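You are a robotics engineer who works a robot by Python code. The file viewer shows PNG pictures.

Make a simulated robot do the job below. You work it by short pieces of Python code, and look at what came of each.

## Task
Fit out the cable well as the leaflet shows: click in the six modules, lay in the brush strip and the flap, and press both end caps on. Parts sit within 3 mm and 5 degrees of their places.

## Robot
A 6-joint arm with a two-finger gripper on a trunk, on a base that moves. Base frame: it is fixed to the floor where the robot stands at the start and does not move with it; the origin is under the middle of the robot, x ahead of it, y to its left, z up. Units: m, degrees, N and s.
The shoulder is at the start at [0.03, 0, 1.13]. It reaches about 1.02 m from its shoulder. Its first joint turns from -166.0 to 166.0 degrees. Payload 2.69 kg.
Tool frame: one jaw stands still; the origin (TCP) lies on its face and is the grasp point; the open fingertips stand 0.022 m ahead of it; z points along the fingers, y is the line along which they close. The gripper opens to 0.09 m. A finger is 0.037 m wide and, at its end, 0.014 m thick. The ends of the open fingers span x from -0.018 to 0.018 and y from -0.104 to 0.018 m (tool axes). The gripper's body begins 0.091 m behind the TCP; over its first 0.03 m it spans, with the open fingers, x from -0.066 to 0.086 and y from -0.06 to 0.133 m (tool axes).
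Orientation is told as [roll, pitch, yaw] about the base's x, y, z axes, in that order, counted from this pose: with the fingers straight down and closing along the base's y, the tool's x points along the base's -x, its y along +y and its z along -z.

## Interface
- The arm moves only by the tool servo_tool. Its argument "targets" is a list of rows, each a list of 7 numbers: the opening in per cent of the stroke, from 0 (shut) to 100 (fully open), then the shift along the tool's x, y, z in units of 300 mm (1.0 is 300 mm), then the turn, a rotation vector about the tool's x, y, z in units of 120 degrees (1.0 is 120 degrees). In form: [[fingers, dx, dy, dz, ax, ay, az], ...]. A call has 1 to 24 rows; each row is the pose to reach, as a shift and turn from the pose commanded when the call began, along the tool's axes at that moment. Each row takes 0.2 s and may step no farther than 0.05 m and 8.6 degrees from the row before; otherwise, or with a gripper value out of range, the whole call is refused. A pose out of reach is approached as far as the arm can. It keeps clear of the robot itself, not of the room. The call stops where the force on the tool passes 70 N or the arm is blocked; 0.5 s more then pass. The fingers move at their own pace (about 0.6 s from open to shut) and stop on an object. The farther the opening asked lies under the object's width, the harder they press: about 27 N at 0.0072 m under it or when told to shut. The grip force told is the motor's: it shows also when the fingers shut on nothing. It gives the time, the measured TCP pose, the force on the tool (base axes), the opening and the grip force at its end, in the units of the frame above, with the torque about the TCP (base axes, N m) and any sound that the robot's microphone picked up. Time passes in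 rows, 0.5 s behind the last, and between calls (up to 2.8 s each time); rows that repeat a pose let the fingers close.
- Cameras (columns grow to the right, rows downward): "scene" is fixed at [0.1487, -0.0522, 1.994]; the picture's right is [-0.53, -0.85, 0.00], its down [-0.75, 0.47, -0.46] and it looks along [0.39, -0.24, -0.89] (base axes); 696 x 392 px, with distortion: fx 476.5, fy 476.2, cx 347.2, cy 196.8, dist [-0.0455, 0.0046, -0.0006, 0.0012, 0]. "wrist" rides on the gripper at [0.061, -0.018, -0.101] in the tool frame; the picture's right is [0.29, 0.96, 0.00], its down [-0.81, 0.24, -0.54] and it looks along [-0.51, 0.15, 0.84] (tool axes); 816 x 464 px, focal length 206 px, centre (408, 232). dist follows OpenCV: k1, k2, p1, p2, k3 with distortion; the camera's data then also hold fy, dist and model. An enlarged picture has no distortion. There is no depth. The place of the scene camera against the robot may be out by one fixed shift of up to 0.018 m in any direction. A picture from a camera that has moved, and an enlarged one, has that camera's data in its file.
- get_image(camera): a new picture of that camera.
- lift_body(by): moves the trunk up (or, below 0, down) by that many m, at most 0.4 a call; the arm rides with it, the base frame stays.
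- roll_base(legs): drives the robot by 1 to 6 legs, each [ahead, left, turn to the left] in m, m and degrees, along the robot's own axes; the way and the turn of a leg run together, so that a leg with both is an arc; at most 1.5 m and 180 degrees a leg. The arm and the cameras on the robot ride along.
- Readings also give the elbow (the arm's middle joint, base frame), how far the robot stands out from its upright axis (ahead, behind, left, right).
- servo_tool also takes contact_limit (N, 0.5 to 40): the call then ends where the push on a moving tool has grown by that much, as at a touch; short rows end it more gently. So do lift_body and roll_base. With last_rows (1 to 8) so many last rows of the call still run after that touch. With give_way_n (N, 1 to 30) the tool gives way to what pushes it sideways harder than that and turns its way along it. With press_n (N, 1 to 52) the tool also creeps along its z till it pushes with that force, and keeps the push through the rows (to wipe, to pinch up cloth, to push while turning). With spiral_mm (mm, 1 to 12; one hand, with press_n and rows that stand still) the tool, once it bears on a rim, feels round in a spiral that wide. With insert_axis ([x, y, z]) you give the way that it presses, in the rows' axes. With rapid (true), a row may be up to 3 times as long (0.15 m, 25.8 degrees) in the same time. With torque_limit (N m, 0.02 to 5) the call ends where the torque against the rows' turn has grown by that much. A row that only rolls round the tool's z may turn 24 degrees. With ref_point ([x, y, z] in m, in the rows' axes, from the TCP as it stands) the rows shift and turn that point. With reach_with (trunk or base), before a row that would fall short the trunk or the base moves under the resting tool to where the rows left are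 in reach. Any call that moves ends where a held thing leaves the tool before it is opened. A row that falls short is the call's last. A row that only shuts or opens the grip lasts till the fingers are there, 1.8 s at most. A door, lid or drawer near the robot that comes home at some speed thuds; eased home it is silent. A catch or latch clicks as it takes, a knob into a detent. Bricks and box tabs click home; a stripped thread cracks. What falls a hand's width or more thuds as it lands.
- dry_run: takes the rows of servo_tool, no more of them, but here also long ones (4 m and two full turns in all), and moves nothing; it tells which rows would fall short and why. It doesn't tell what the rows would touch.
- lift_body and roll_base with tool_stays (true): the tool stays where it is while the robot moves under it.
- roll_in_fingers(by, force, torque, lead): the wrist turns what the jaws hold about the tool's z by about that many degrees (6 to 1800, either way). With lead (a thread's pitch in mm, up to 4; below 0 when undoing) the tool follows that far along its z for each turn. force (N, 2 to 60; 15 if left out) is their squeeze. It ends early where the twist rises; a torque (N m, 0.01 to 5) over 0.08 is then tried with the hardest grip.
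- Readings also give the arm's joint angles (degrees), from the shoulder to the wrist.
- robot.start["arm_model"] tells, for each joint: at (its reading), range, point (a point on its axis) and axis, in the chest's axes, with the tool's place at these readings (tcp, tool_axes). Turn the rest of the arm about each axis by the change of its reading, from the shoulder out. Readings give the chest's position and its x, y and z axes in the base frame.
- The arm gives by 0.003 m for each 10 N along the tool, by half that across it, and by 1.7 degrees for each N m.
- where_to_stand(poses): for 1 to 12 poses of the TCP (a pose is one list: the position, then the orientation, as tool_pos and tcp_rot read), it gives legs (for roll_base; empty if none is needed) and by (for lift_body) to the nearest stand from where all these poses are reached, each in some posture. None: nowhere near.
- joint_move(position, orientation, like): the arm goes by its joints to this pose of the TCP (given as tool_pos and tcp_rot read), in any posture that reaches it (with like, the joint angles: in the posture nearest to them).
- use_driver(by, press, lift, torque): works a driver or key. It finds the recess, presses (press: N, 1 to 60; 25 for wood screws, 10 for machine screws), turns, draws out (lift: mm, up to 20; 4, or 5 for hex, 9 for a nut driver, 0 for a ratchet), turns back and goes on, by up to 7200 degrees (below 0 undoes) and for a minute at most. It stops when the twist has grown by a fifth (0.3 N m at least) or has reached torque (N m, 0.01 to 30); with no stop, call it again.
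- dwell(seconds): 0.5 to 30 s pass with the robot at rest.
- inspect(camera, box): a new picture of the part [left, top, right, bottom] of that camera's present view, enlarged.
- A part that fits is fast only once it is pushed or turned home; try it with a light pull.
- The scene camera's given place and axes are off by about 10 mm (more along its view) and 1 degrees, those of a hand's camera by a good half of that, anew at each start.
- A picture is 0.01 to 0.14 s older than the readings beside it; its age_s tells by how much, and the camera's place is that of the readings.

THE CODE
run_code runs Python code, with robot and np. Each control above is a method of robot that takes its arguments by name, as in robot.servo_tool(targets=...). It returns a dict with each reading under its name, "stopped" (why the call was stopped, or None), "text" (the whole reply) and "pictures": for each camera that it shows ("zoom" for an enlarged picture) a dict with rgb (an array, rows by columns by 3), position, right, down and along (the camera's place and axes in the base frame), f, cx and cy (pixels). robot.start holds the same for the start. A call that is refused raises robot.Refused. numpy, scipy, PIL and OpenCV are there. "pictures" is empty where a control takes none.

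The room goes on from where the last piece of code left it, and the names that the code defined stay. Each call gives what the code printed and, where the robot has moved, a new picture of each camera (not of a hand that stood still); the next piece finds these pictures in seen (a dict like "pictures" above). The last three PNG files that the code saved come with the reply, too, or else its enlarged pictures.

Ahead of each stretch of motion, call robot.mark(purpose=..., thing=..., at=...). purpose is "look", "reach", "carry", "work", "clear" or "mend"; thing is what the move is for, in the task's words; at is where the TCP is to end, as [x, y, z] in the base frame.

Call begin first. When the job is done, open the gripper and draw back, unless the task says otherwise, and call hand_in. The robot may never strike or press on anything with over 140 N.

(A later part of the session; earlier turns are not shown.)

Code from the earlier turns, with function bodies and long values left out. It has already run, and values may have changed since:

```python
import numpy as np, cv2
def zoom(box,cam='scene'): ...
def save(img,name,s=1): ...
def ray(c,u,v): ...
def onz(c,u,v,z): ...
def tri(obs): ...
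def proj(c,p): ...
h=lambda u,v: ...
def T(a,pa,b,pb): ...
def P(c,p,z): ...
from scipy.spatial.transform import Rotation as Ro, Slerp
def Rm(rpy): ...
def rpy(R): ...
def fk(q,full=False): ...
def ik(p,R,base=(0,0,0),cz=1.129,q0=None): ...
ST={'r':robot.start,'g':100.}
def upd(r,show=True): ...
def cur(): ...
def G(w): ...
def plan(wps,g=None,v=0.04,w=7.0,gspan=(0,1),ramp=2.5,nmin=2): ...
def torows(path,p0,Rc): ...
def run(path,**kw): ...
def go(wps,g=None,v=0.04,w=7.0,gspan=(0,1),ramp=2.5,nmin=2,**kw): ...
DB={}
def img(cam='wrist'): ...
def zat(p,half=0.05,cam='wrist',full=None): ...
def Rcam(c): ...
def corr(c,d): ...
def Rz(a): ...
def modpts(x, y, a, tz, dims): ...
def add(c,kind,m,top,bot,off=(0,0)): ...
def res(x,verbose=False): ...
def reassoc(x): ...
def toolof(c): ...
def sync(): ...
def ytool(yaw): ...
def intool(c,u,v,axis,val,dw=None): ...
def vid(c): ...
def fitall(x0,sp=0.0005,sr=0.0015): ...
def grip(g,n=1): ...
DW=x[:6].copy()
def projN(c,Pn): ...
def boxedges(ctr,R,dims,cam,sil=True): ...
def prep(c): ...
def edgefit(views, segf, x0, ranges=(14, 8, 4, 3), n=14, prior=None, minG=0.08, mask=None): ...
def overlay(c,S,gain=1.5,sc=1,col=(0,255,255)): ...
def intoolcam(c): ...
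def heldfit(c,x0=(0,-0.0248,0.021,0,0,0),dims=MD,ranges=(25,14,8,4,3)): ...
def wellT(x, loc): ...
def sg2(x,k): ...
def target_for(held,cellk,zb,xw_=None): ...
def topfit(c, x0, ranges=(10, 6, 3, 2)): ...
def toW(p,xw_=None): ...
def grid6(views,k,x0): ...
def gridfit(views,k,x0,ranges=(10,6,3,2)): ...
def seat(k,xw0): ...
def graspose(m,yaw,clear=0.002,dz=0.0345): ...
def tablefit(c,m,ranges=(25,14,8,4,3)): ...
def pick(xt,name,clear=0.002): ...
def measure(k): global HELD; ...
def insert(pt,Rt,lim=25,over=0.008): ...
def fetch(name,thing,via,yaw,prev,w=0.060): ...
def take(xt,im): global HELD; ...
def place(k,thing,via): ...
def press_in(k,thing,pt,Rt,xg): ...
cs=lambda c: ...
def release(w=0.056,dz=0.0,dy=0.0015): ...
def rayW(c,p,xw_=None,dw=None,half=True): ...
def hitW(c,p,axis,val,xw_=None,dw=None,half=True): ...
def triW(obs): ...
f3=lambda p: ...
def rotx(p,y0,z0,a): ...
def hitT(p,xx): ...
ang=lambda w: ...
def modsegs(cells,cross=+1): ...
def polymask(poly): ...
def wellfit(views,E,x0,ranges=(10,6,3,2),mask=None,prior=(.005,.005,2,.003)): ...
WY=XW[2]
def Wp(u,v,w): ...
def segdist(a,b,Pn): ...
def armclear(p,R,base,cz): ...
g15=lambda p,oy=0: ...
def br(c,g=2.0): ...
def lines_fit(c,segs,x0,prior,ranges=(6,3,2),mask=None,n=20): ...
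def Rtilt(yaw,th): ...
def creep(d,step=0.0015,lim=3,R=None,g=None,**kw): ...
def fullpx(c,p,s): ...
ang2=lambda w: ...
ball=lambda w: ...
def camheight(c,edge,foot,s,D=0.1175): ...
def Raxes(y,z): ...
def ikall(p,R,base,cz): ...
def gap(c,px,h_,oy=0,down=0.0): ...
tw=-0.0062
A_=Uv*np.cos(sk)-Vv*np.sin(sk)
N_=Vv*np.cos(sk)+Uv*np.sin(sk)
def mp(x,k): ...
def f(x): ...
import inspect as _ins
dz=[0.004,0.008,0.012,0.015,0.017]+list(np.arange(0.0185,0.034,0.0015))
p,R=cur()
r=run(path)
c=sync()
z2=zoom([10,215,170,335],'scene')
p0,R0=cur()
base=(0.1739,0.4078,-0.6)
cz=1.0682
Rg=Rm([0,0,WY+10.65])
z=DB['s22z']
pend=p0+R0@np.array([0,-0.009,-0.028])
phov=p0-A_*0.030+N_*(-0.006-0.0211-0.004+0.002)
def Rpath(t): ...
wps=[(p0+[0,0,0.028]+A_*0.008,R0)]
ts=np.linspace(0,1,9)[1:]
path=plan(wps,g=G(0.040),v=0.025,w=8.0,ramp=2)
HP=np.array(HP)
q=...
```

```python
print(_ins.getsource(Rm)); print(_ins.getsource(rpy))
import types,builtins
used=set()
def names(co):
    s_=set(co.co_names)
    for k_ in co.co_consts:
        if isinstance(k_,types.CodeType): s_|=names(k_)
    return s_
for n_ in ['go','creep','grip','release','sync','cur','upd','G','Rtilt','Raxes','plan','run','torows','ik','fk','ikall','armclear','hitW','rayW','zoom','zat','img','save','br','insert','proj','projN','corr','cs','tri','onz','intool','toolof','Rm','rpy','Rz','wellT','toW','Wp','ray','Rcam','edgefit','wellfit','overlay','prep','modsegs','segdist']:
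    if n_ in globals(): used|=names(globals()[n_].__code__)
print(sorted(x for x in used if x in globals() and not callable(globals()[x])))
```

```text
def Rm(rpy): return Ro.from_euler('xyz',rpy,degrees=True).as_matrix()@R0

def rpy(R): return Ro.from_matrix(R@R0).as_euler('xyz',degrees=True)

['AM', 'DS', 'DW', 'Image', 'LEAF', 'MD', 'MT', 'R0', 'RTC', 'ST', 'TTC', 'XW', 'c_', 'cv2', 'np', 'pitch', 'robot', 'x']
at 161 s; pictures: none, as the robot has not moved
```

```python
R0=np.diag([-1.,1.,-1.])
pa,Ra=cur();print(pa,Ra.round(3))
Rg=Rm([0,0,WY+10.65]);print(Rg.round(3))
def Rpath(t,tp=None):
    tp=t if tp is None else tp
    Rp=Slerp([0,1],Ro.from_matrix([Ra@Ro.from_euler('z',180,degrees=True).as_matrix(),Rg]))(tp).as_matrix()
    return Rp@Ro.from_euler('z',180*(1-t),degrees=True).as_matrix()
wps=[(pa+[0,0,0.028]+A_*0.008,Ra)]
for t in np.linspace(0,1,9)[1:]:
    pp=(1-t)*(pa+A_*0.02)+t*phov;pp[2]=pa[2]+0.045+0.03*np.sin(min(1,t*1.5)*np.pi/2)-(t**3)*(pa[2]+0.075-phov[2])
    wps.append((pp,Rpath(t)))
path=plan(wps,g=G(0.040),v=0.02,w=8.0,ramp=2)
print(len(path))
q=np.array(ST['r']['joint angles'])
for pp,RR,g in path:
    q,e=ik(pp,RR,base,cz,q);Wd=np.array([toW(pp+RR@x_) for x_ in HP])
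    m=Wd[:,0]<0.70
    print(toW(pp).round(3),q,e,'low',Wd[m,2].min().round(3),'vmax',Wd[:,1].max().round(3),'umax',toW(pp-RR[:,2]*0.238)[0].round(2))
```

```text
[0.8249 0.4319 0.753 ] [[-0.001  0.991  0.13 ]
 [-0.003  0.13  -0.991]
 [-1.    -0.001  0.003]]
[[ 0.134 -0.991  0.   ]
 [-0.991 -0.134  0.   ]
 [ 0.     0.    -1.   ]]
29
[0.655 0.246 0.004] [-24.4  87.    0.   59.9 -76.2  98.9 147.9] 0.0 low -0.015 vmax 0.36 umax 0.89
[0.66  0.245 0.019] [-24.8  85.    0.   61.7 -75.9  99.1 147.8] 0.0 low 0.001 vmax 0.359 umax 0.89
[0.663 0.244 0.032] [-25.1  82.    0.   64.8 -74.9  97.5 144.4] 0.0 low 0.012 vmax 0.362 umax 0.9
[0.665 0.242 0.041] [-25.3  78.6   0.   68.2 -73.1  94.5 137.5] 0.0 low 0.018 vmax 0.366 umax 0.9
[0.666 0.241 0.048] [-25.3  75.7   0.   70.7 -71.1  91.7 130.2] 0.0 low 0.022 vmax 0.369 umax 0.9
[0.666 0.239 0.053] [-25.1  73.3   0.   72.8 -69.3  88.8 122.8] 0.0 low 0.023 vmax 0.369 umax 0.89
[0.665 0.239 0.056] [-24.7  70.8   0.   75.3 -68.   85.4 115.7] 0.0 low 0.024 vmax 0.366 umax 0.89
[0.662 0.238 0.058] [-24.1  68.6   0.   77.2 -66.4  82.3 108.1] 0.0 low 0.024 vmax 0.362 umax 0.88
[0.659 0.237 0.06 ] [-23.5  66.6   0.   78.7 -64.6  79.4 100.1] 0.0 low 0.025 vmax 0.356 umax 0.87
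[0.657 0.236 0.062] [-22.8  64.4   0.   80.9 -63.5  75.9  92.5] 0.0 low 0.027 vmax 0.346 umax 0.87
[0.655 0.236 0.064] [-22.1  62.4   0.   82.6 -61.8  72.8  84.3] 0.0 low 0.028 vmax 0.334 umax 0.86
[0.653 0.235 0.065] [-21.2  60.7   0.   83.6 -59.7  70.1  75.6] 0.0 low 0.03 vmax 0.322 umax 0.85
[0.651 0.234 0.067] [-20.3  58.7   0.   85.4 -58.3  66.7  67.4] 0.0 low 0.032 vmax 0.306 umax 0.84
[0.649 0.233 0.068] [-19.3  57.    0.   86.8 -56.4  63.6  58.6] 0.0 low 0.035 vmax 0.289 umax 0.83
[0.647 0.233 0.069] [-18.2  55.5   0.   87.6 -53.8  61.   49.2] 0.0 low 0.037 vmax 0.273 umax 0.81
[0.644 0.232 0.069] [-17.1  54.    0.   88.9 -51.8  57.9  40.2] 0.0 low 0.036 vmax 0.277 umax 0.8
[0.642 0.231 0.07 ] [-15.9  52.6   0.   90.  -49.4  54.9  30.7] 0.0 low 0.035 vmax 0.283 umax 0.79
[0.64 0.23 0.07] [-14.6  51.5   0.   90.5 -46.2  52.6  20.5] 0.0 low 0.034 vmax 0.288 umax 0.78
[0.638 0.23  0.07 ] [-13.3  50.4   0.   91.3 -43.1  50.   10.2] 0.0 low 0.033 vmax 0.292 umax 0.76
[0.636 0.229 0.069] [-11.9  49.4   0.   92.1 -39.9  47.3  -0.2] 0.0 low 0.033 vmax 0.294 umax 0.75
[0.634 0.228 0.068] [-10.4  48.8   0.   92.5 -35.8  45.4 -11.6] 0.0 low 0.033 vmax 0.299 umax 0.73
[0.632 0.227 0.067] [ -8.9  48.2   0.   92.8 -31.4  43.6 -23.2] 0.0 low 0.033 vmax 0.303 umax 0.72
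[0.629 0.227 0.066] [ -7.4  47.5   0.   93.3 -27.   41.6 -34.9] 0.0 low 0.033 vmax 0.305 umax 0.7
[0.627 0.226 0.065] [ -5.9  47.2   0.   93.4 -21.8  40.5 -47.5] 0.0 low 0.034 vmax 0.306 umax 0.68
[0.625 0.225 0.064] [ -4.3  47.1   0.   93.2 -16.4  40.  -60.2] 0.0 low 0.034 vmax 0.306 umax 0.67
[0.623 0.224 0.063] [ -2.7  46.9   0.   93.5 -11.   38.9 -73. ] 0.0 low 0.035 vmax 0.304 umax 0.65
[0.621 0.224 0.061] [ -1.1  47.    0.   93.3  -5.3  38.9 -86.1] 0.0 low 0.035 vmax 0.303 umax 0.63
[0.619 0.223 0.06 ] [  0.1  47.2   0.   92.9  -1.1  39.6 -95.8] 0.0 low 0.035 vmax 0.304 umax 0.62
[0.619 0.223 0.06 ] [  0.5  47.4   0.   92.6   0.2  40.  -99. ] 0.0 low 0.035 vmax 0.305 umax 0.62
at 161 s; pictures: none, as the robot has not moved
```

```python
src=_ins.getsource(plan).replace('def plan(','def planR(').replace('<0.049','<0.14').replace('<8.4','<24')
exec(src)
robot.mark(purpose='reach',thing='brush strip',at=[float(x_) for x_ in phov])
wps[0]=(pa+[0,0,0.034]+A_*0.008,Ra)
path=planR(wps,g=G(0.040),v=0.014,w=10.5,ramp=2)
print(len(path))
if len(path)<=24:
    r=run(path,rapid=True)
    c=sync();DB['s23']=c;print(toW(cur()[0]),rpy(cur()[1]))
    z=zoom([290,60,560,300],'wrist');DB['s23z']=z;save(br(z,1.8),'z.png',1.6)
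```

```text
24
t 166.9 pos [0.799, 0.3983, 0.8132] rot [-0.5, -0.1, 97.9] F [-0.3, 0.2, -0.3] T [0.0, -0.02, -0.02] w 0.0385 gf 0.0 stop None {}
[0.6202 0.2215 0.0585] [-0.3988 -0.2156 97.8298]
at 167 s; pictures: scene, wrist, z.png
```

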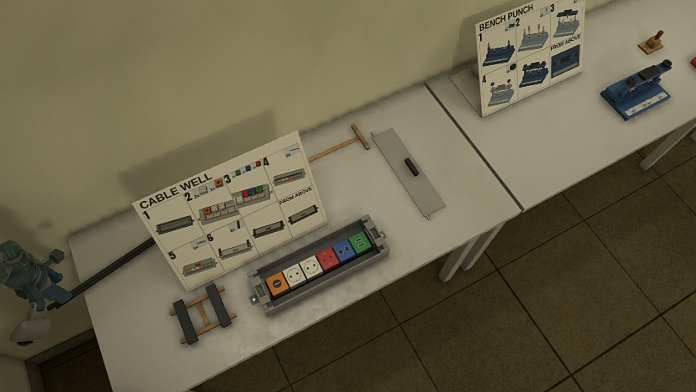

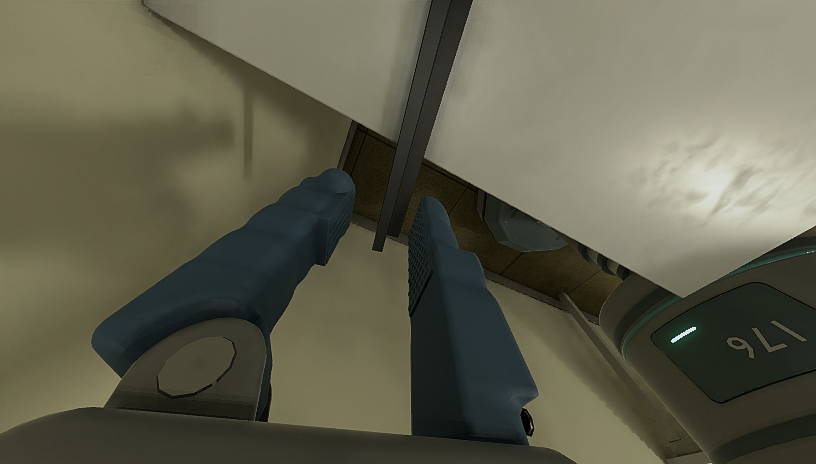

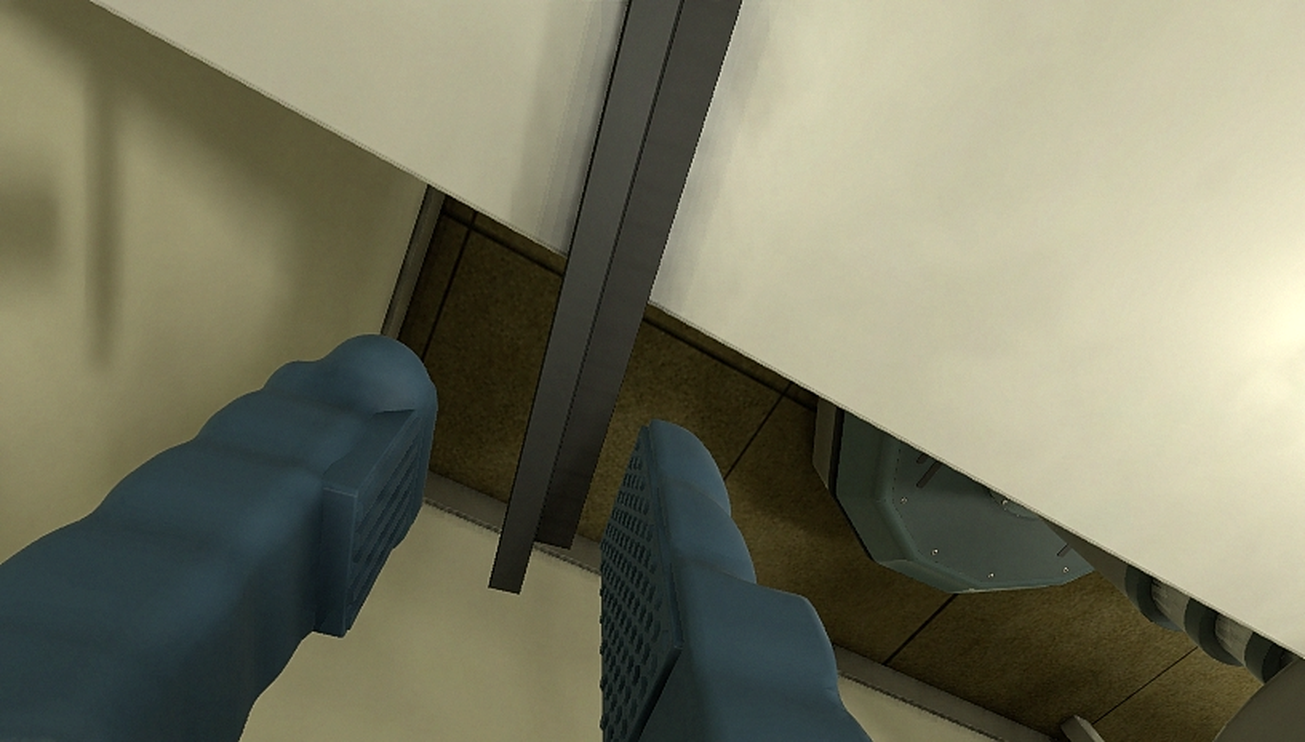

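```python
z=DB['s23z'];k=1.6
def pw(px,wv,z=z,k=k): return hitW(z,((px[0]+.5)/k-.5,(px[1]+.5)/k-.5),2,wv,half=False)
for wt in (0.0033,):
    for nm,px,wv in [('sp_back_top',(627,0),wt),('sp_back_end',(489,588),wt),('sp_front_end',(520,593),wt),('sp_front_top',(682,0),wt),('br_top',(742,0),wt-0.001),('br_end',(571,548),wt-0.001),('br_mid',(649,299),wt-0.001),('sp_mid',(566,256),wt),('tab1',(430,184),tw),('tab2',(1000,489),tw)]:
        P_=pw(px,wv);pt=cur()[1].T@(Wp(*P_)-cur()[0]);print(nm,P_.round(4),pt.round(4))
# triangulate the spine's end with the previous view
z2=DB['s22z']
o=[]
for a,b in [((580,470),None)]: pass
def T(c_,px,k): return (corr(c_,DW),(px[0]+.5)/k-.5,(px[1]+.5)/k-.5)
```

```text
sp_back_top [0.5428 0.2586 0.0033] [ 0.0832 -0.0217  0.055 ]
sp_back_end [0.6861 0.2299 0.0033] [-0.0629 -0.0202  0.0556]
sp_front_end [0.6835 0.2206 0.0033] [-0.0621 -0.0106  0.0555]
sp_front_top [0.538  0.2493 0.0033] [ 0.0861 -0.0116  0.055 ]
br_top [0.5327 0.239  0.0023] [ 0.0895 -0.0005  0.0559]
br_end [0.6617 0.2135 0.0023] [-0.042   0.0005  0.0564]
br_mid [0.5889 0.2278 0.0023] [ 0.0322 -0.      0.0561]
sp_mid [0.5891 0.2496 0.0033] [ 0.036  -0.0214  0.0552]
tab1 [ 0.591   0.2838 -0.0062] [ 0.0406 -0.0554  0.0649]
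tab2 [ 0.59    0.1076 -0.0062] [0.0087 0.118  0.0639]
at 167 s; pictures: none, as the robot has not moved
```

```python
p,R=cur()
for zz in (0.0,0.02): print('pad silhouette',intool(z,600/1.6,560/1.6,2,zz).round(4),intool(z,652/1.6,425/1.6,2,zz).round(4))
Rg=Rm([0,0,98.25])
# brush edge point at the wanted place along the strip
b1=Wp(0.6617,0.2135,0.0023);b2=Wp(0.5327,0.239,0.0023);dS=(b2-b1)/np.linalg.norm(b2-b1)
pb=b1+dS*(0.042+0.006)
pg=pb+Rg[:,1]*0.0025;pg[2]=0.755+tw+0.018
print(toW(pg))
robot.mark(purpose='reach',thing='brush strip',at=[float(x_) for x_ in pg])
r=go([(pg+[0,0,0.022],Rg),(pg+[0,0,0.001],Rg)],g=G(0.033),v=0.012,ramp=2)
c=sync();DB['s24']=c;print(toW(cur()[0]),rpy(cur()[1]))
z=zoom([320,120,480,320],'wrist');DB['s24z']=z;save(br(z,1.8),'z.png',1.6)
z3=zoom([330,0,520,150],'wrist');DB['s24t']=z3;save(br(z3,1.8),'z3.png',1.6)
```

```text
pad silhouette [-0.0064 -0.001   0.    ] [ 0.023  -0.0003  0.    ]
pad silhouette [-0.0197  0.003   0.02  ] [0.0155 0.0038 0.02  ]
[0.6141 0.2204 0.0118]
t 169.0 pos [0.7976, 0.3932, 0.7681] rot [0.3, -0.2, 98.3] F [0.1, 0.2, -0.6] T [0.0, -0.01, 0.02] w 0.0334 gf 0.0 stop None {}
[0.6119 0.2204 0.0126] [ 0.3855 -0.2004 98.2261]
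at 169 s; pictures: scene, wrist, z.png, z3.png
```

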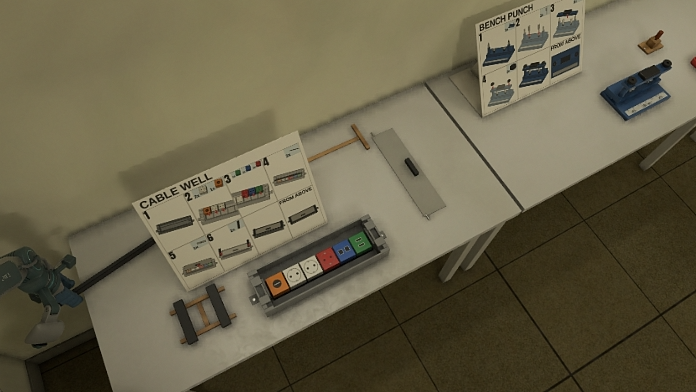

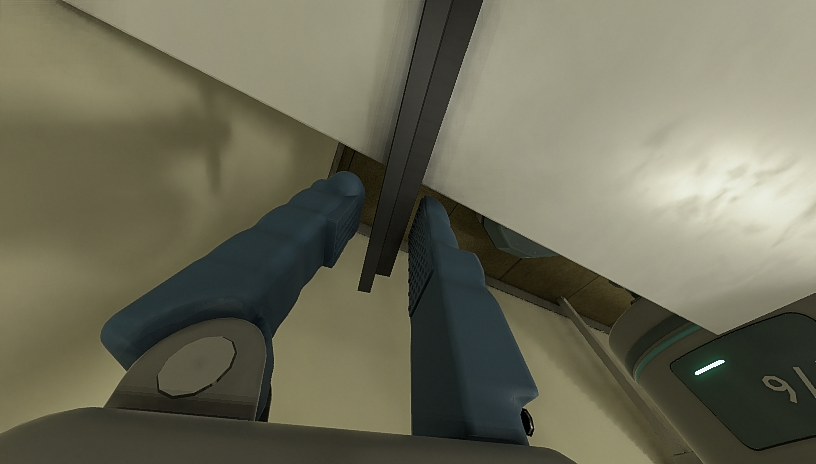

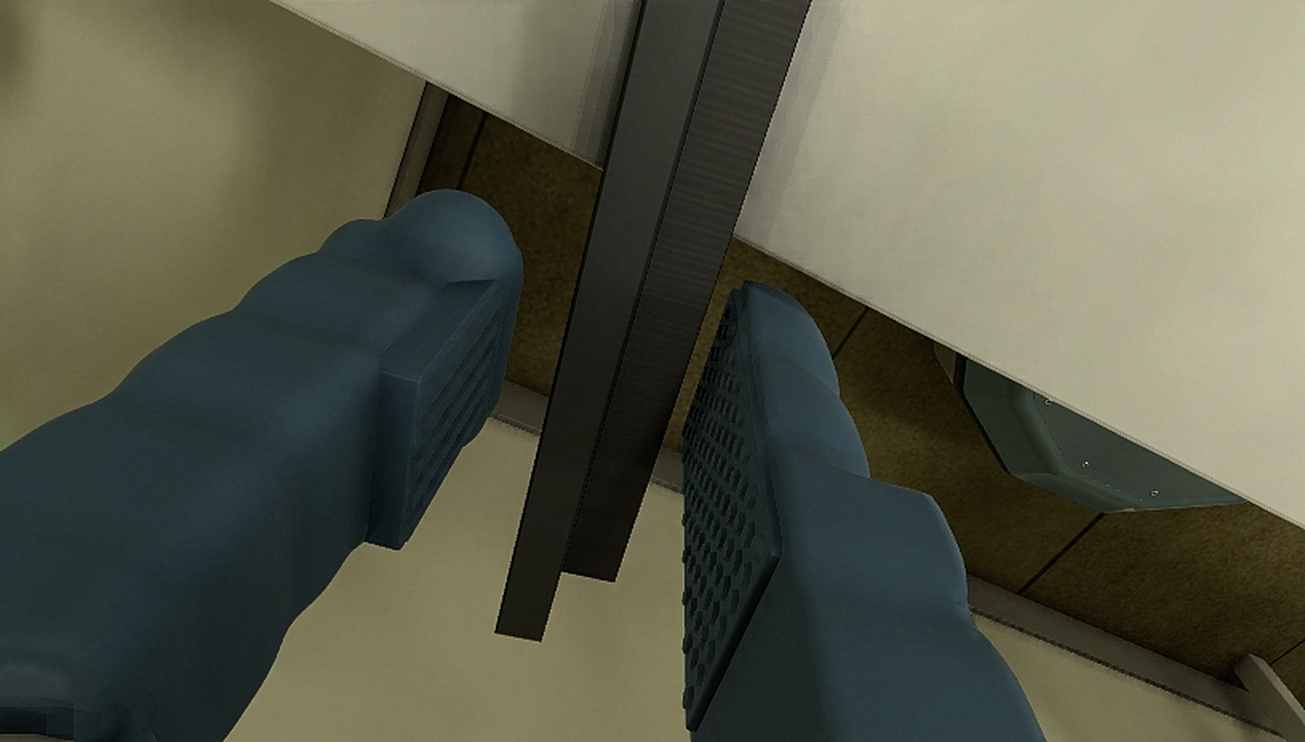

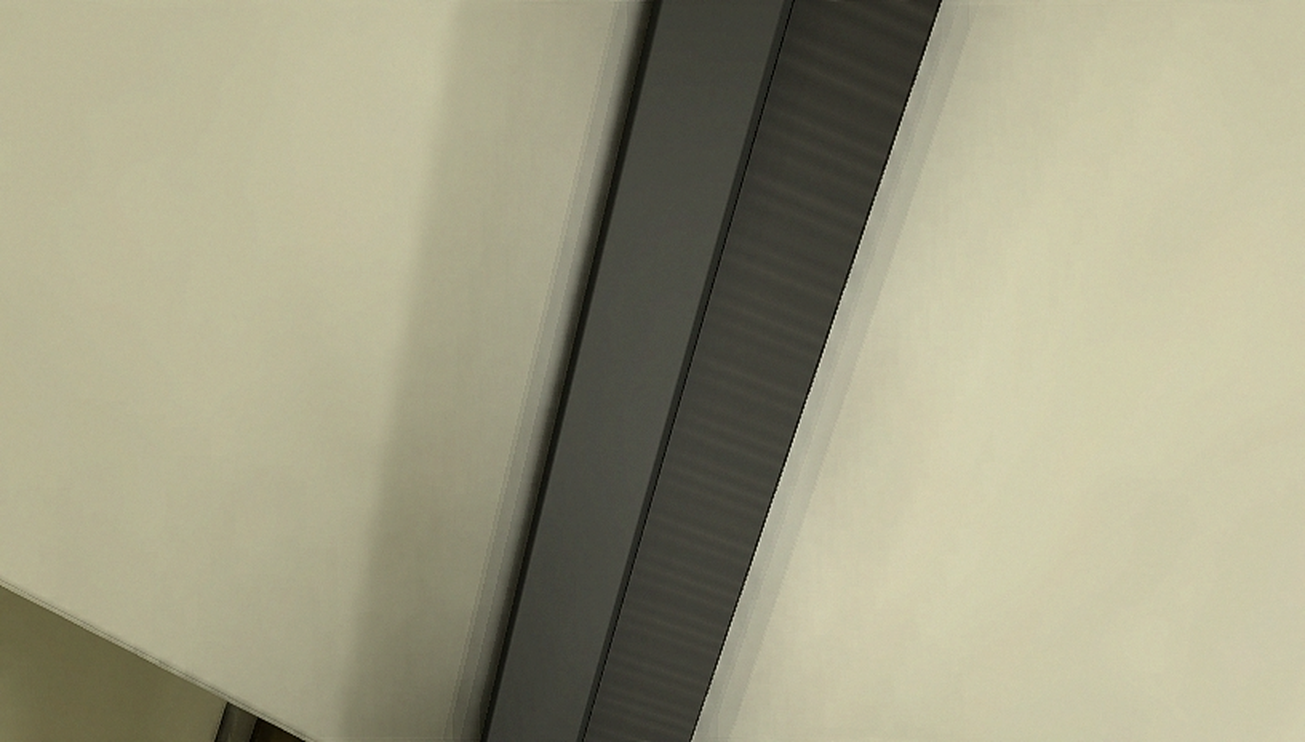

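```python
def tpt(z_,px,k,zz): return intool(z_,(px[0]+.5)/k-.5,(px[1]+.5)/k-.5,2,zz)
z=DB['s24z'];z3=DB['s24t']
for zz in (0.0093,):
    for nm,z_,px in [('back',z3,(651,0)),('back',z3,(481,741)),('back',z,(495,633)),('front',z3,(794,0)),('front',z3,(583,741)),('front',z,(542,641)),('brush',z3,(942,0)),('brush',z3,(691,741)),('brush',z,(733,236)),('brush',z,(615,581)),('tab',z,(733,236)),('tab',z,(866,307))]:
        print(nm,tpt(z_,px,1.6,zz+(0.001 if nm=='brush' else 0.0095 if nm=='tab' else 0)).round(4))
# end corner triangulation
def ob(c_,px,k=1.6): return (corr(c_,DW),(px[0]+.5)/k-.5,(px[1]+.5)/k-.5)
for a,b in [((489,588),(495,633)),((520,593),(542,641)),((571,548),(615,581))]:
    P_,e=tri([ob(DB['s23z'],a),ob(z,b)]);print(toW(P_).round(4),e)
def lin(z_,A,B,zz):
    # fit silhouette line between tool points A,B; returns y at x=0.03 and slope
    cc=intoolcam(z_)
    x_,info=edgefit([cc],lambda x,k:[[[A[0],x[0]+x[1]*(A[0]-.03),zz],[B[0],x[0]+x[1]*(B[0]-.03),zz]]],[A[1],0.0],ranges=(10,6,3),n=40)
    return x_,info['med']
for nm,z_,zz,yb,yf,xa,xb in [('hover',DB['s23z'],0.0552,-0.0215,0.0,0.04,0.085),('now',z3,0.0093,-0.0235,-0.002,0.04,0.085)]:
    a=lin(z_,(xa,yb),(xb,yb),zz);b=lin(z_,(xa,yf),(xb,yf),zz+0.001);print(nm,a,b,'width',b[0][0]-a[0][0]+0.03*(b[0][1]-a[0][1]))
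```

```text
back [ 0.0942 -0.0239  0.0093]
back [ 0.0392 -0.0237  0.0093]
back [-0.0683 -0.0238  0.0093]
front [ 0.0972 -0.0135  0.0093]
front [ 0.0422 -0.0136  0.0093]
front [-0.068  -0.0139  0.0093]
brush [ 0.1007 -0.0026  0.0103]
brush [ 0.0452 -0.0028  0.0103]
brush [ 0.0265 -0.0026  0.0103]
brush [-0.0479 -0.003   0.0103]
tab [ 0.0239 -0.0012  0.0188]
tab [0.0184 0.0246 0.0188]
[ 0.6912  0.229  -0.0032] [0.0001, 0.0001]
[ 0.6874  0.2194 -0.0019] [0.0001, 0.0001]
[ 0.6658  0.2117 -0.0043] [0.0001, 0.0001]
hover (array([-0.0212, -0.0046]), 0.02) (array([-0.   , -0.005]), 0.05) width 0.02112975533959796
now (array([-0.0232,  0.0021]), 0.02) (array([-0.0028,  0.0023]), 0.04) width 0.020424451208974435
at 169 s; pictures: none, as the robot has not moved
```

```python
for px,xx in [((745,283),0.0145),((778,557),0.0145),((691,728),-0.0225)]:
    print(intool(z,px[0]/1.6,px[1]/1.6,0,xx).round(4))
p,R=cur()
Rg2=Ro.from_rotvec(-R[:,0]*0).as_matrix()@R
pt=p-R[:,1]*0.005-[0,0,0.001]
robot.mark(purpose='reach',thing='brush strip',at=[float(x_) for x_ in pt])
Rg=Rm([0,0,98.2])
path=[(p+(pt-p)*0.4,Rg,G(0.033)),(p+(pt-p)*0.8,Rg,G(0.0295)),(pt,Rg,G(0.0295)),(pt,Rg,G(0.026)),(pt,Rg,G(0.0225)),(pt,Rg,G(0.019)),(pt,Rg,G(0.0155)),(pt,Rg,G(0.012)),(pt,Rg,G(0.012))]
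r=run(path)
c=sync();DB['s25']=c;print(toW(cur()[0]),rpy(cur()[1]))
z=zoom([320,120,480,320],'wrist');DB['s25z']=z;save(br(z,2.2),'z.png',1.6)
z3=zoom([330,0,520,150],'wrist');DB['s25t']=z3;save(br(z3,1.8),'z3.png',1.6)
```

```text
[0.0145 0.0045 0.0247]
[ 0.0145  0.0025 -0.0461]
[-0.0225  0.0048 -0.0393]
t 171.6 pos [0.8033, 0.3934, 0.7682] rot [0.0, 0.3, 98.2] F [-0.8, -0.4, 1.2] T [0.04, 0.0, 0.01] w 0.0196 gf 26.2 stop None {}
[0.6142 0.2248 0.0122] [ 0.0574  0.1395 98.1986]
at 172 s; pictures: scene, wrist, z.png, z3.png
```

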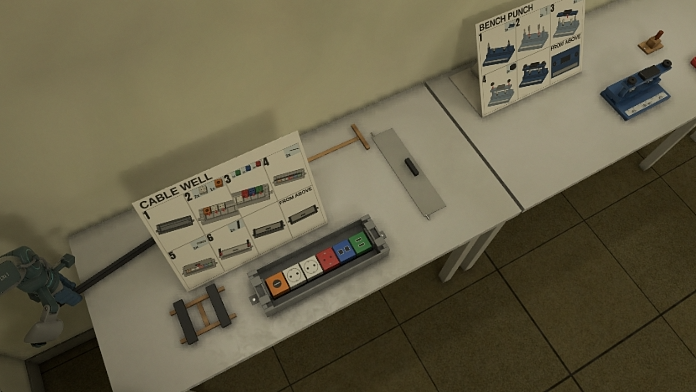

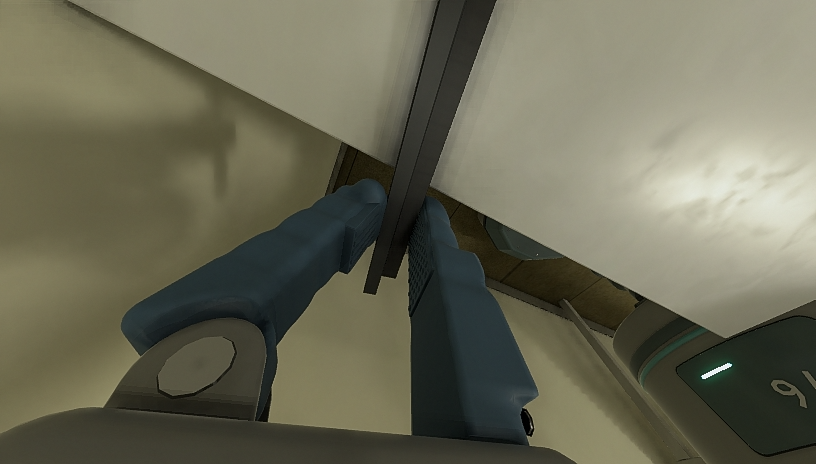

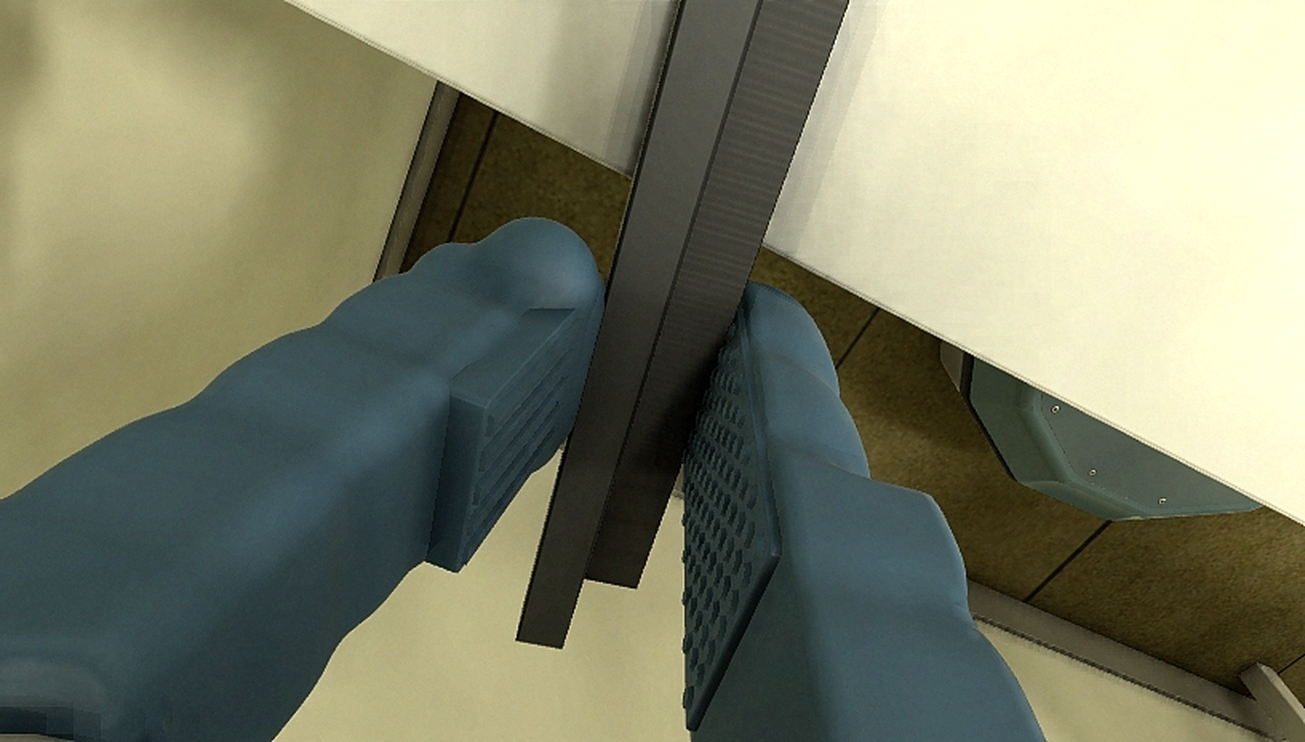

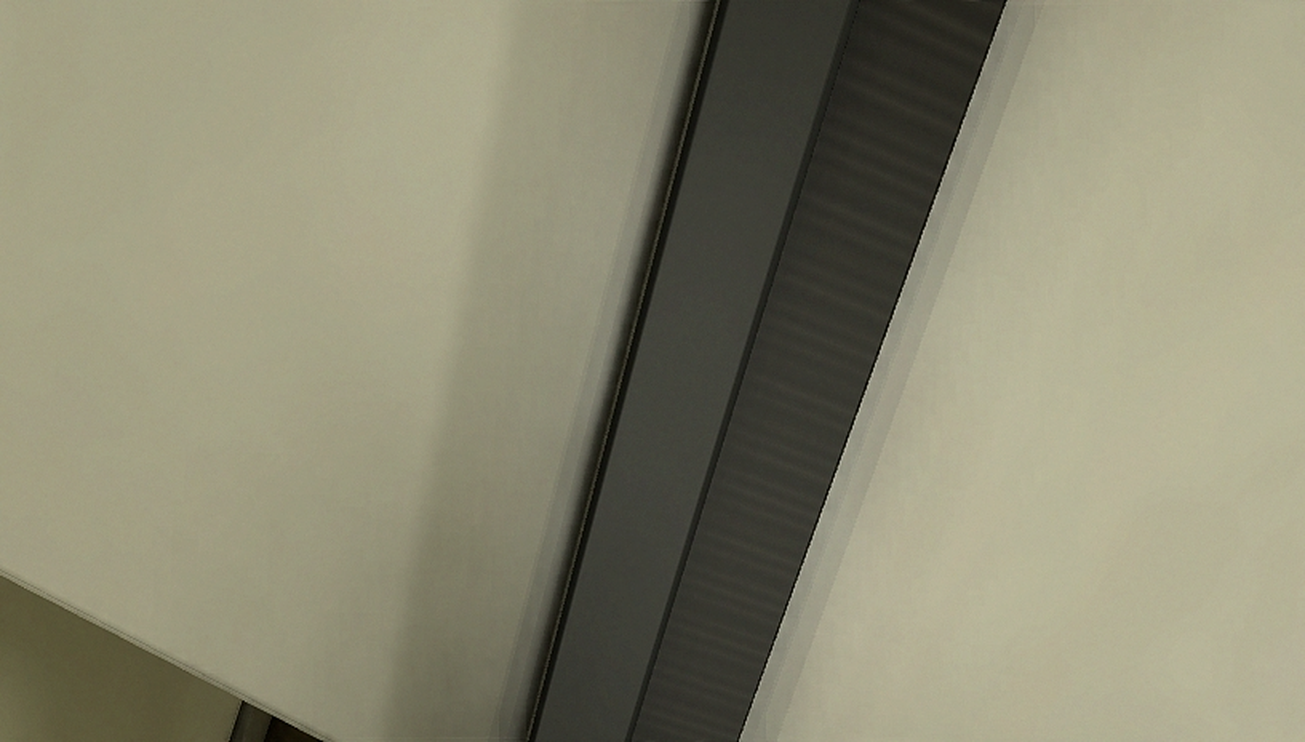

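```python
p,R=cur()
bs=(0.13,-0.22,0)
for cz_ in (1.03,1.068,1.10):
    print('cz',cz_)
    for nm,pp,yw in [('strip',Wp(-0.10,-0.028,0.055),-93),('strip hov',Wp(-0.10,-0.028,0.125),-93),('flap',np.array([0.68,-0.593,0.78]),-94),('flap',np.array([0.68,-0.593,0.78]),0),('flap in',Wp(0,-0.005,0.07),-93),('flap in',Wp(0,-0.005,0.07),87),('capR',Wp(0.281,0.025,0.03),-3),('capL',Wp(0.37,0.025,0.03),-3),('endL',Wp(0.168,0,0.06),-3),('endR',Wp(-0.168,0,0.06),-3)]:
        q,e,cl,_=armclear(pp,Rm([0,0,yw]),bs,cz_);print('  ',nm,yw,q,e,np.round(cl,3))
p1=Wp(0.655,0.218,0.075)
robot.mark(purpose='carry',thing='brush strip',at=[float(x_) for x_ in Wp(-0.10,-0.028,0.056)])
r=go([(p+[0,0,0.018],R),(p1,Rm([0,0,95]))],v=0.016,ramp=2.5)
c=sync();DB['s26']=c;print(toW(cur()[0]),rpy(cur()[1]))
z=zoom([320,120,480,320],'wrist');DB['s26z']=z;save(br(z,2.2),'z.png',1.6)
z2=zoom([10,185,210,345],'scene');save(br(z2,1.6),'z2.png',1.8)
```

```text
cz 1.03
   strip -93 [ 14.2  23.7   0.  136.4   0.4  20.   78.5] 0.0 0.261
   strip hov -93 [ 14.2  13.6   0.  134.7   0.2  31.7  78.6] 0.0 0.294
   flap -94 [35.8 52.1  0.  81.8  0.1 46.1 58.1] 0.0 0.307
   flap 0 [ 35.8  52.1   0.   81.9   0.1  46.1 -35.9] 0.0 0.307
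   flap in -93 [ -1.4  22.8   0.  133.4   0.3  23.9  94.2] 0.0 0.247
   flap in 87 [ -1.4  22.7   0.  133.4   0.3  23.9 -85.8] 0.0 0.247
   capR -3 [-34.2  38.8   0.  109.7   0.2  31.4  37. ] 0.0 0.201
   capL -3 [-41.3  44.1   0.   97.9   0.1  37.9  44.2] 0.0 0.203
   endL -3 [-24.2  28.3   0.  124.7   0.2  27.   27. ] 0.0 0.238
   endR -3 [ 22.8  26.5   0.  128.7   0.3  24.8 -20. ] 0.0 0.254
cz 1.068
   strip -93 [ 14.2  29.7   0.  136.3   0.5  14.   78.3] 0.0 0.261
   strip hov -93 [ 14.2  18.9   0.  135.9   0.3  25.3  78.6] 0.0 0.294
   flap -94 [35.8 55.7  0.  81.4  0.2 43.  58.1] 0.0 0.307
   flap 0 [ 35.8  55.7   0.   81.4   0.2  43.  -35.9] 0.0 0.307
   flap in -93 [ -1.4  28.4   0.  133.6   0.4  18.   94.1] 0.0 0.247
   flap in 87 [ -1.5  28.4   0.  133.6   0.4  18.  -85.9] 0.0 0.247
   capR -3 [-34.2  43.1   0.  109.4   0.2  27.4  37. ] 0.0 0.202
   capL -3 [-41.3  48.    0.   97.5   0.2  34.3  44.2] 0.0 0.204
   endL -3 [-24.2  33.3   0.  124.7   0.3  21.9  26.9] 0.0 0.238
   endR -3 [ 22.8  31.8   0.  128.8   0.3  19.5 -20.1] 0.0 0.254
cz 1.1
   strip -93 [ 14.2  34.9   0.  135.8   0.7   9.4  78.1] 0.0 0.261
   strip hov -93 [ 14.2  23.7   0.  136.4   0.4  20.   78.5] 0.0 0.295
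   flap -94 [35.8 58.9  0.  80.5  0.2 40.6 58.1] 0.0 0.308
   flap 0 [ 35.8  58.9   0.   80.5   0.2  40.6 -35.9] 0.0 0.308
   flap in -93 [ -1.4  33.3   0.  133.3   0.5  13.4  93.9] 0.0 0.247
   flap in 87 [ -1.5  33.3   0.  133.3   0.5  13.4 -86. ] 0.0 0.247
   capR -3 [-34.2  47.    0.  108.6   0.2  24.3  37. ] 0.0 0.201
   capL -3 [-41.3  51.6   0.   96.8   0.2  31.6  44.2] 0.0 0.203
   endL -3 [-24.2  37.7   0.  124.3   0.4  17.9  26.9] 0.0 0.238
   endR -3 [ 22.8  36.4   0.  128.3   0.4  15.3 -20.2] 0.0 0.254
t 173.7 pos [0.7973, 0.435, 0.8303] rot [0.0, 0.2, 95.4] F [-0.1, 0.2, -0.2] T [0.04, 0.01, 0.0] w 0.0196 gf 26.5 stop None {}
[0.6561 0.2178 0.0753] [ 0.0175  0.1433 95.4323]
at 174 s; pictures: scene, wrist, z.png, z2.png
```

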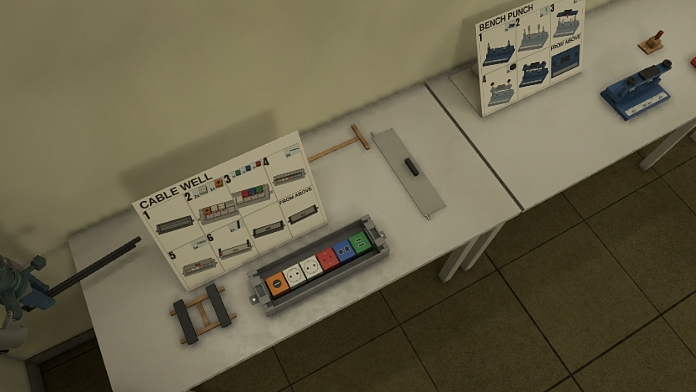

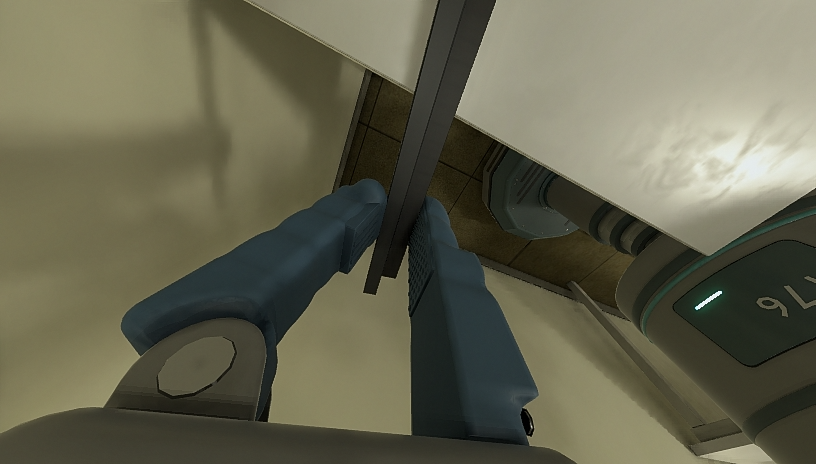

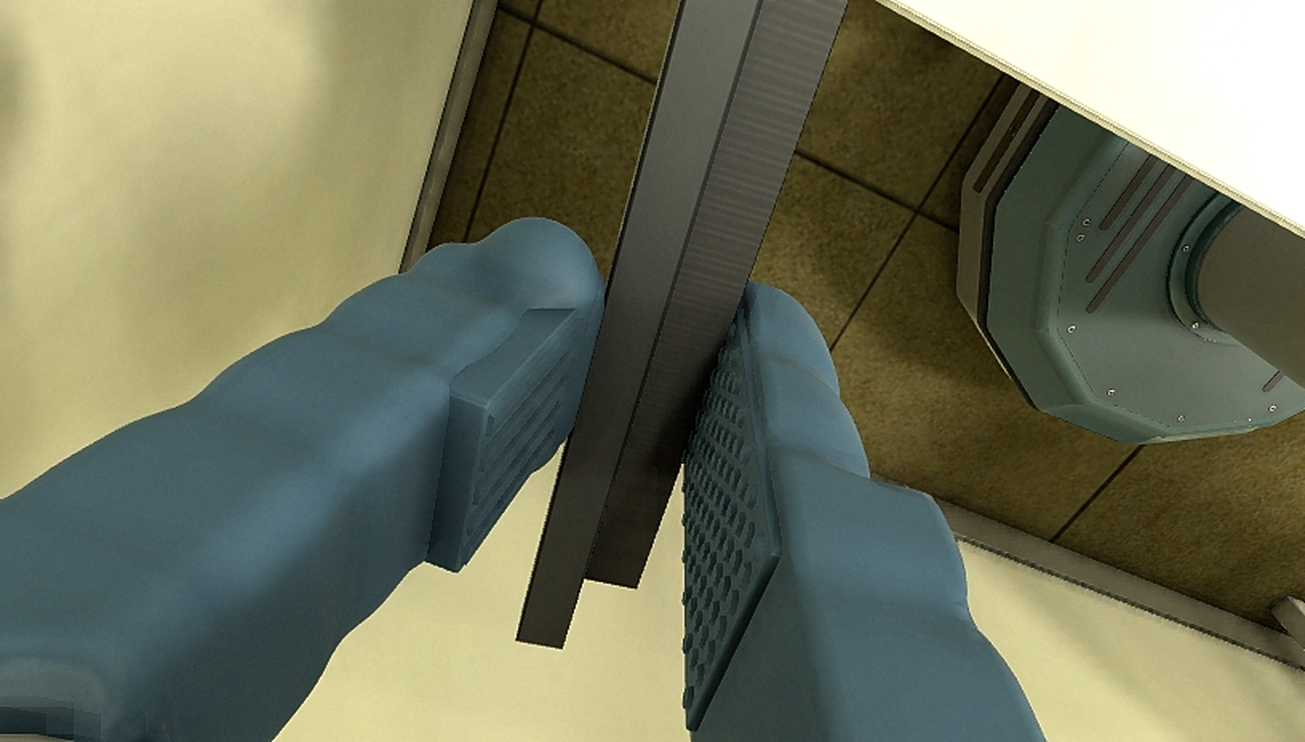

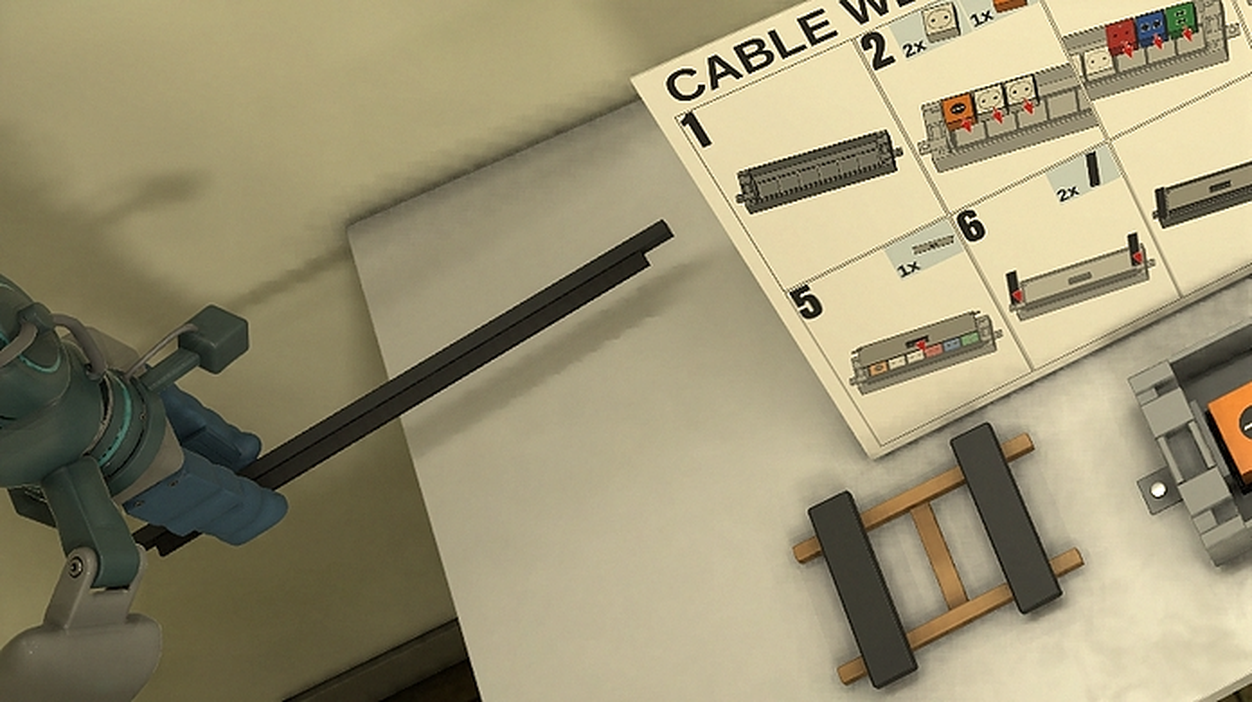

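```python
bs=(0.08,-0.23,0.0)
pfin=Wp(-0.10,-0.028,0.14);rel=pfin-[bs[0],bs[1],0]
pst=np.array([base[0],base[1],0])+Rz(base[2])@rel
wps=[(Wp(0.66,0.205,0.11),Rm([0,0,72])),(Wp(0.65,0.165,0.135),Rm([0,0,35])),(Wp(0.625,0.12,0.14),Rm([0,0,-5])),(Wp(0.585,0.08,0.14),Rm([0,0,-50])),(pst,Rm([0,0,-92.9+base[2]]))]
path=planR(wps,v=0.03,w=9.2,ramp=3);print(len(path),toW(pst))
q=np.array(ST['r']['joint angles'])
for pp,RR,g in path:
    q,e=ik(pp,RR,base,cz,q);tl=pp+RR@[0.267,-0.015,0.012];sc=pp+RR@[-0.03,0.133,-0.09]
    print(toW(pp).round(3),q,e,'tail',toW(tl).round(3),'r',np.hypot(*(tl[:2]-base[:2])).round(2),'sidecam',toW(sc).round(2))
```

```text
24 [0.5372 0.0326 0.14  ]
[0.657 0.217 0.078] [ -3.2  45.3   0.   93.4  -0.   41.3 -91.3] 0.0 tail [0.393 0.264 0.067] r 0.7 sidecam [0.67 0.08 0.17]
[0.658 0.215 0.086] [ -3.4  44.4   0.   93.7   0.   41.9 -86.7] 0.0 tail [0.392 0.241 0.074] r 0.68 sidecam [0.68 0.08 0.18]
[0.659 0.211 0.098] [ -3.5  42.8   0.   94.5   0.1  42.7 -79.1] 0.0 tail [0.392 0.203 0.086] r 0.64 sidecam [0.7  0.08 0.19]
[0.66  0.206 0.109] [ -3.6  41.2   0.   95.6   0.2  43.2 -70.1] 0.0 tail [0.397 0.155 0.097] r 0.59 sidecam [0.72 0.08 0.2 ]
[0.659 0.198 0.117] [ -3.6  39.6   0.   97.1   0.2  43.2 -61.1] 0.0 tail [0.408 0.107 0.105] r 0.54 sidecam [0.74 0.09 0.21]
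[0.657 0.189 0.125] [ -3.5  37.9   0.   99.1   0.2  43.  -52.2] 0.0 tail [0.423 0.059 0.113] r 0.49 sidecam [0.75 0.09 0.21]
[0.654 0.178 0.131] [ -3.3  36.2   0.  101.3   0.2  42.5 -43.4] 0.0 tail [0.443 0.014 0.119] r 0.44 sidecam [0.76 0.1  0.22]
[0.651 0.167 0.135] [ -3.   34.7   0.  103.4   0.2  41.9 -34.6] 0.0 tail [ 0.468 -0.028  0.123] r 0.4 sidecam [0.77 0.1  0.22]
[0.647 0.157 0.136] [ -2.7  33.4   0.  105.5   0.2  41.1 -26. ] 0.0 tail [ 0.497 -0.064  0.124] r 0.35 sidecam [0.78 0.11 0.23]
[0.642 0.147 0.138] [ -2.3  32.1   0.  107.6   0.2  40.3 -17.4] 0.0 tail [ 0.528 -0.096  0.126] r 0.31 sidecam [0.78 0.12 0.23]
[0.636 0.136 0.139] [ -1.7  30.9   0.  109.7   0.2  39.4  -9. ] 0.0 tail [ 0.562 -0.121  0.127] r 0.28 sidecam [0.77 0.14 0.23]
[0.629 0.126 0.14 ] [ -1.   29.8   0.  111.6   0.2  38.5  -0.7] 0.0 tail [ 0.596 -0.139  0.128] r 0.26 sidecam [0.76 0.15 0.23]
[0.623 0.117 0.14 ] [ -0.3  28.9   0.  113.4   0.2  37.7   7.6] 0.0 tail [ 0.632 -0.15   0.128] r 0.26 sidecam [0.75 0.16 0.23]
[0.616 0.109 0.14 ] [  0.5  28.    0.  115.    0.2  37.   15.8] 0.0 tail [ 0.666 -0.154  0.128] r 0.26 sidecam [0.74 0.17 0.23]
[0.608 0.101 0.14 ] [  1.4  27.2   0.  116.4   0.2  36.3  23.9] 0.0 tail [ 0.699 -0.15   0.128] r 0.27 sidecam [0.72 0.18 0.23]
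[0.599 0.094 0.14 ] [  2.4  26.5   0.  117.8   0.2  35.7  31.9] 0.0 tail [ 0.729 -0.141  0.128] r 0.29 sidecam [0.7  0.19 0.23]
[0.591 0.086 0.14 ] [  3.5  25.7   0.  119.3   0.2  35.   39.8] 0.0 tail [ 0.755 -0.125  0.128] r 0.32 sidecam [0.67 0.2  0.23]
[0.582 0.077 0.14 ] [  4.6  24.9   0.  120.7   0.2  34.3  47.6] 0.0 tail [ 0.777 -0.106  0.128] r 0.35 sidecam [0.64 0.2  0.23]
[0.573 0.068 0.14 ] [  5.9  24.1   0.  122.3   0.2  33.6  55.4] 0.0 tail [ 0.794 -0.082  0.128] r 0.38 sidecam [0.62 0.2  0.23]
[0.563 0.058 0.14 ] [  7.2  23.3   0.  123.8   0.2  32.9  63. ] 0.0 tail [ 0.805 -0.055  0.128] r 0.41 sidecam [0.58 0.19 0.23]
[0.553 0.048 0.14 ] [  8.7  22.4   0.  125.4   0.2  32.2  70.5] 0.0 tail [ 0.81  -0.026  0.128] r 0.43 sidecam [0.55 0.18 0.23]
[0.544 0.04  0.14 ] [ 10.   21.7   0.  126.7   0.2  31.6  76.7] 0.0 tail [ 0.809 -0.001  0.128] r 0.46 sidecam [0.53 0.17 0.23]
[0.539 0.034 0.14 ] [ 10.8  21.3   0.  127.5   0.2  31.3  80.4] 0.0 tail [0.806 0.015 0.128] r 0.47 sidecam [0.51 0.17 0.23]
[0.537 0.033 0.14 ] [ 11.1  21.1   0.  127.7   0.2  31.2  81.6] 0.0 tail [0.804 0.02  0.128] r 0.47 sidecam [0.51 0.17 0.23]
at 174 s; pictures: none, as the robot has not moved
```

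```python
wps=[(Wp(0.66,0.212,0.11),Rm([0,0,72])),(Wp(0.65,0.19,0.135),Rm([0,0,35])),(Wp(0.625,0.155,0.14),Rm([0,0,-5])),(Wp(0.585,0.10,0.14),Rm([0,0,-50])),(pst,Rm([0,0,-92.9+base[2]]))]
path=planR(wps,v=0.03,w=9.2,ramp=3);print(len(path))
assert len(path)<=24
r=run(path,rapid=True)
if not r['stopped'] and abs(r['grip_width']-0.0196)<0.001:
    bx,by,bh=r['robot x, y, heading']
    d=Rz(-bh)@np.array([bs[0]-bx,bs[1]-by,0]);print(d)
    r=robot.roll_base(legs=[[float(d[0]),float(d[1]),float(-bh)]]);upd(r);print(r['text'])
    c=sync();DB['s27']=c;print(toW(cur()[0]),rpy(cur()[1]))
```

```text
24
t 179.0 pos [0.6063, 0.3256, 0.8927] rot [0.1, 0.0, -93.8] F [0.4, 1.6, 0.2] T [-0.05, 0.02, 0.02] w 0.0196 gf 26.1 stop None {}
[-0.0872 -0.6387  0.    ]
t 182.8 pos [0.5176, -0.3119, 0.8949] rot [0.1, 0.0, -93.0] F [-0.3, 0.8, -0.5] T [-0.05, 0.01, -0.02] w 0.0196 gf 26.4 stop None {}
time_s: 182.8
tool_pos: [0.5176, -0.3119, 0.8949]
tcp_rot: [0.1, 0.0, -93.0]
wrist_force: [-0.3, 0.8, -0.5]
torque: [-0.05, 0.01, -0.02]
grip_width: 0.0196
gripper_force: 26.4
joint angles: [10.9, 20.5, 0.0, 128.6, 0.0, 30.7, 82.3]
elbow: [0.2948, -0.271, 1.4352]
trunk travel left (down, up): [-0.138, 0.402]
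robot x, y, heading: [0.0856, -0.2407, 0.2]
stands out: [0.571, 0.27, 0.27, 0.27]
chest position: [0.0889, -0.2382, 1.0678]
chest axes: [[1.0, 0.0057, -0.0025], [-0.0057, 1.0, 0.0004], [0.0025, -0.0004, 1.0]]
[-0.1056 -0.0216  0.1387] [  0.1938  -0.1312 -92.8179]
at 183 s; pictures: scene, wrist
```

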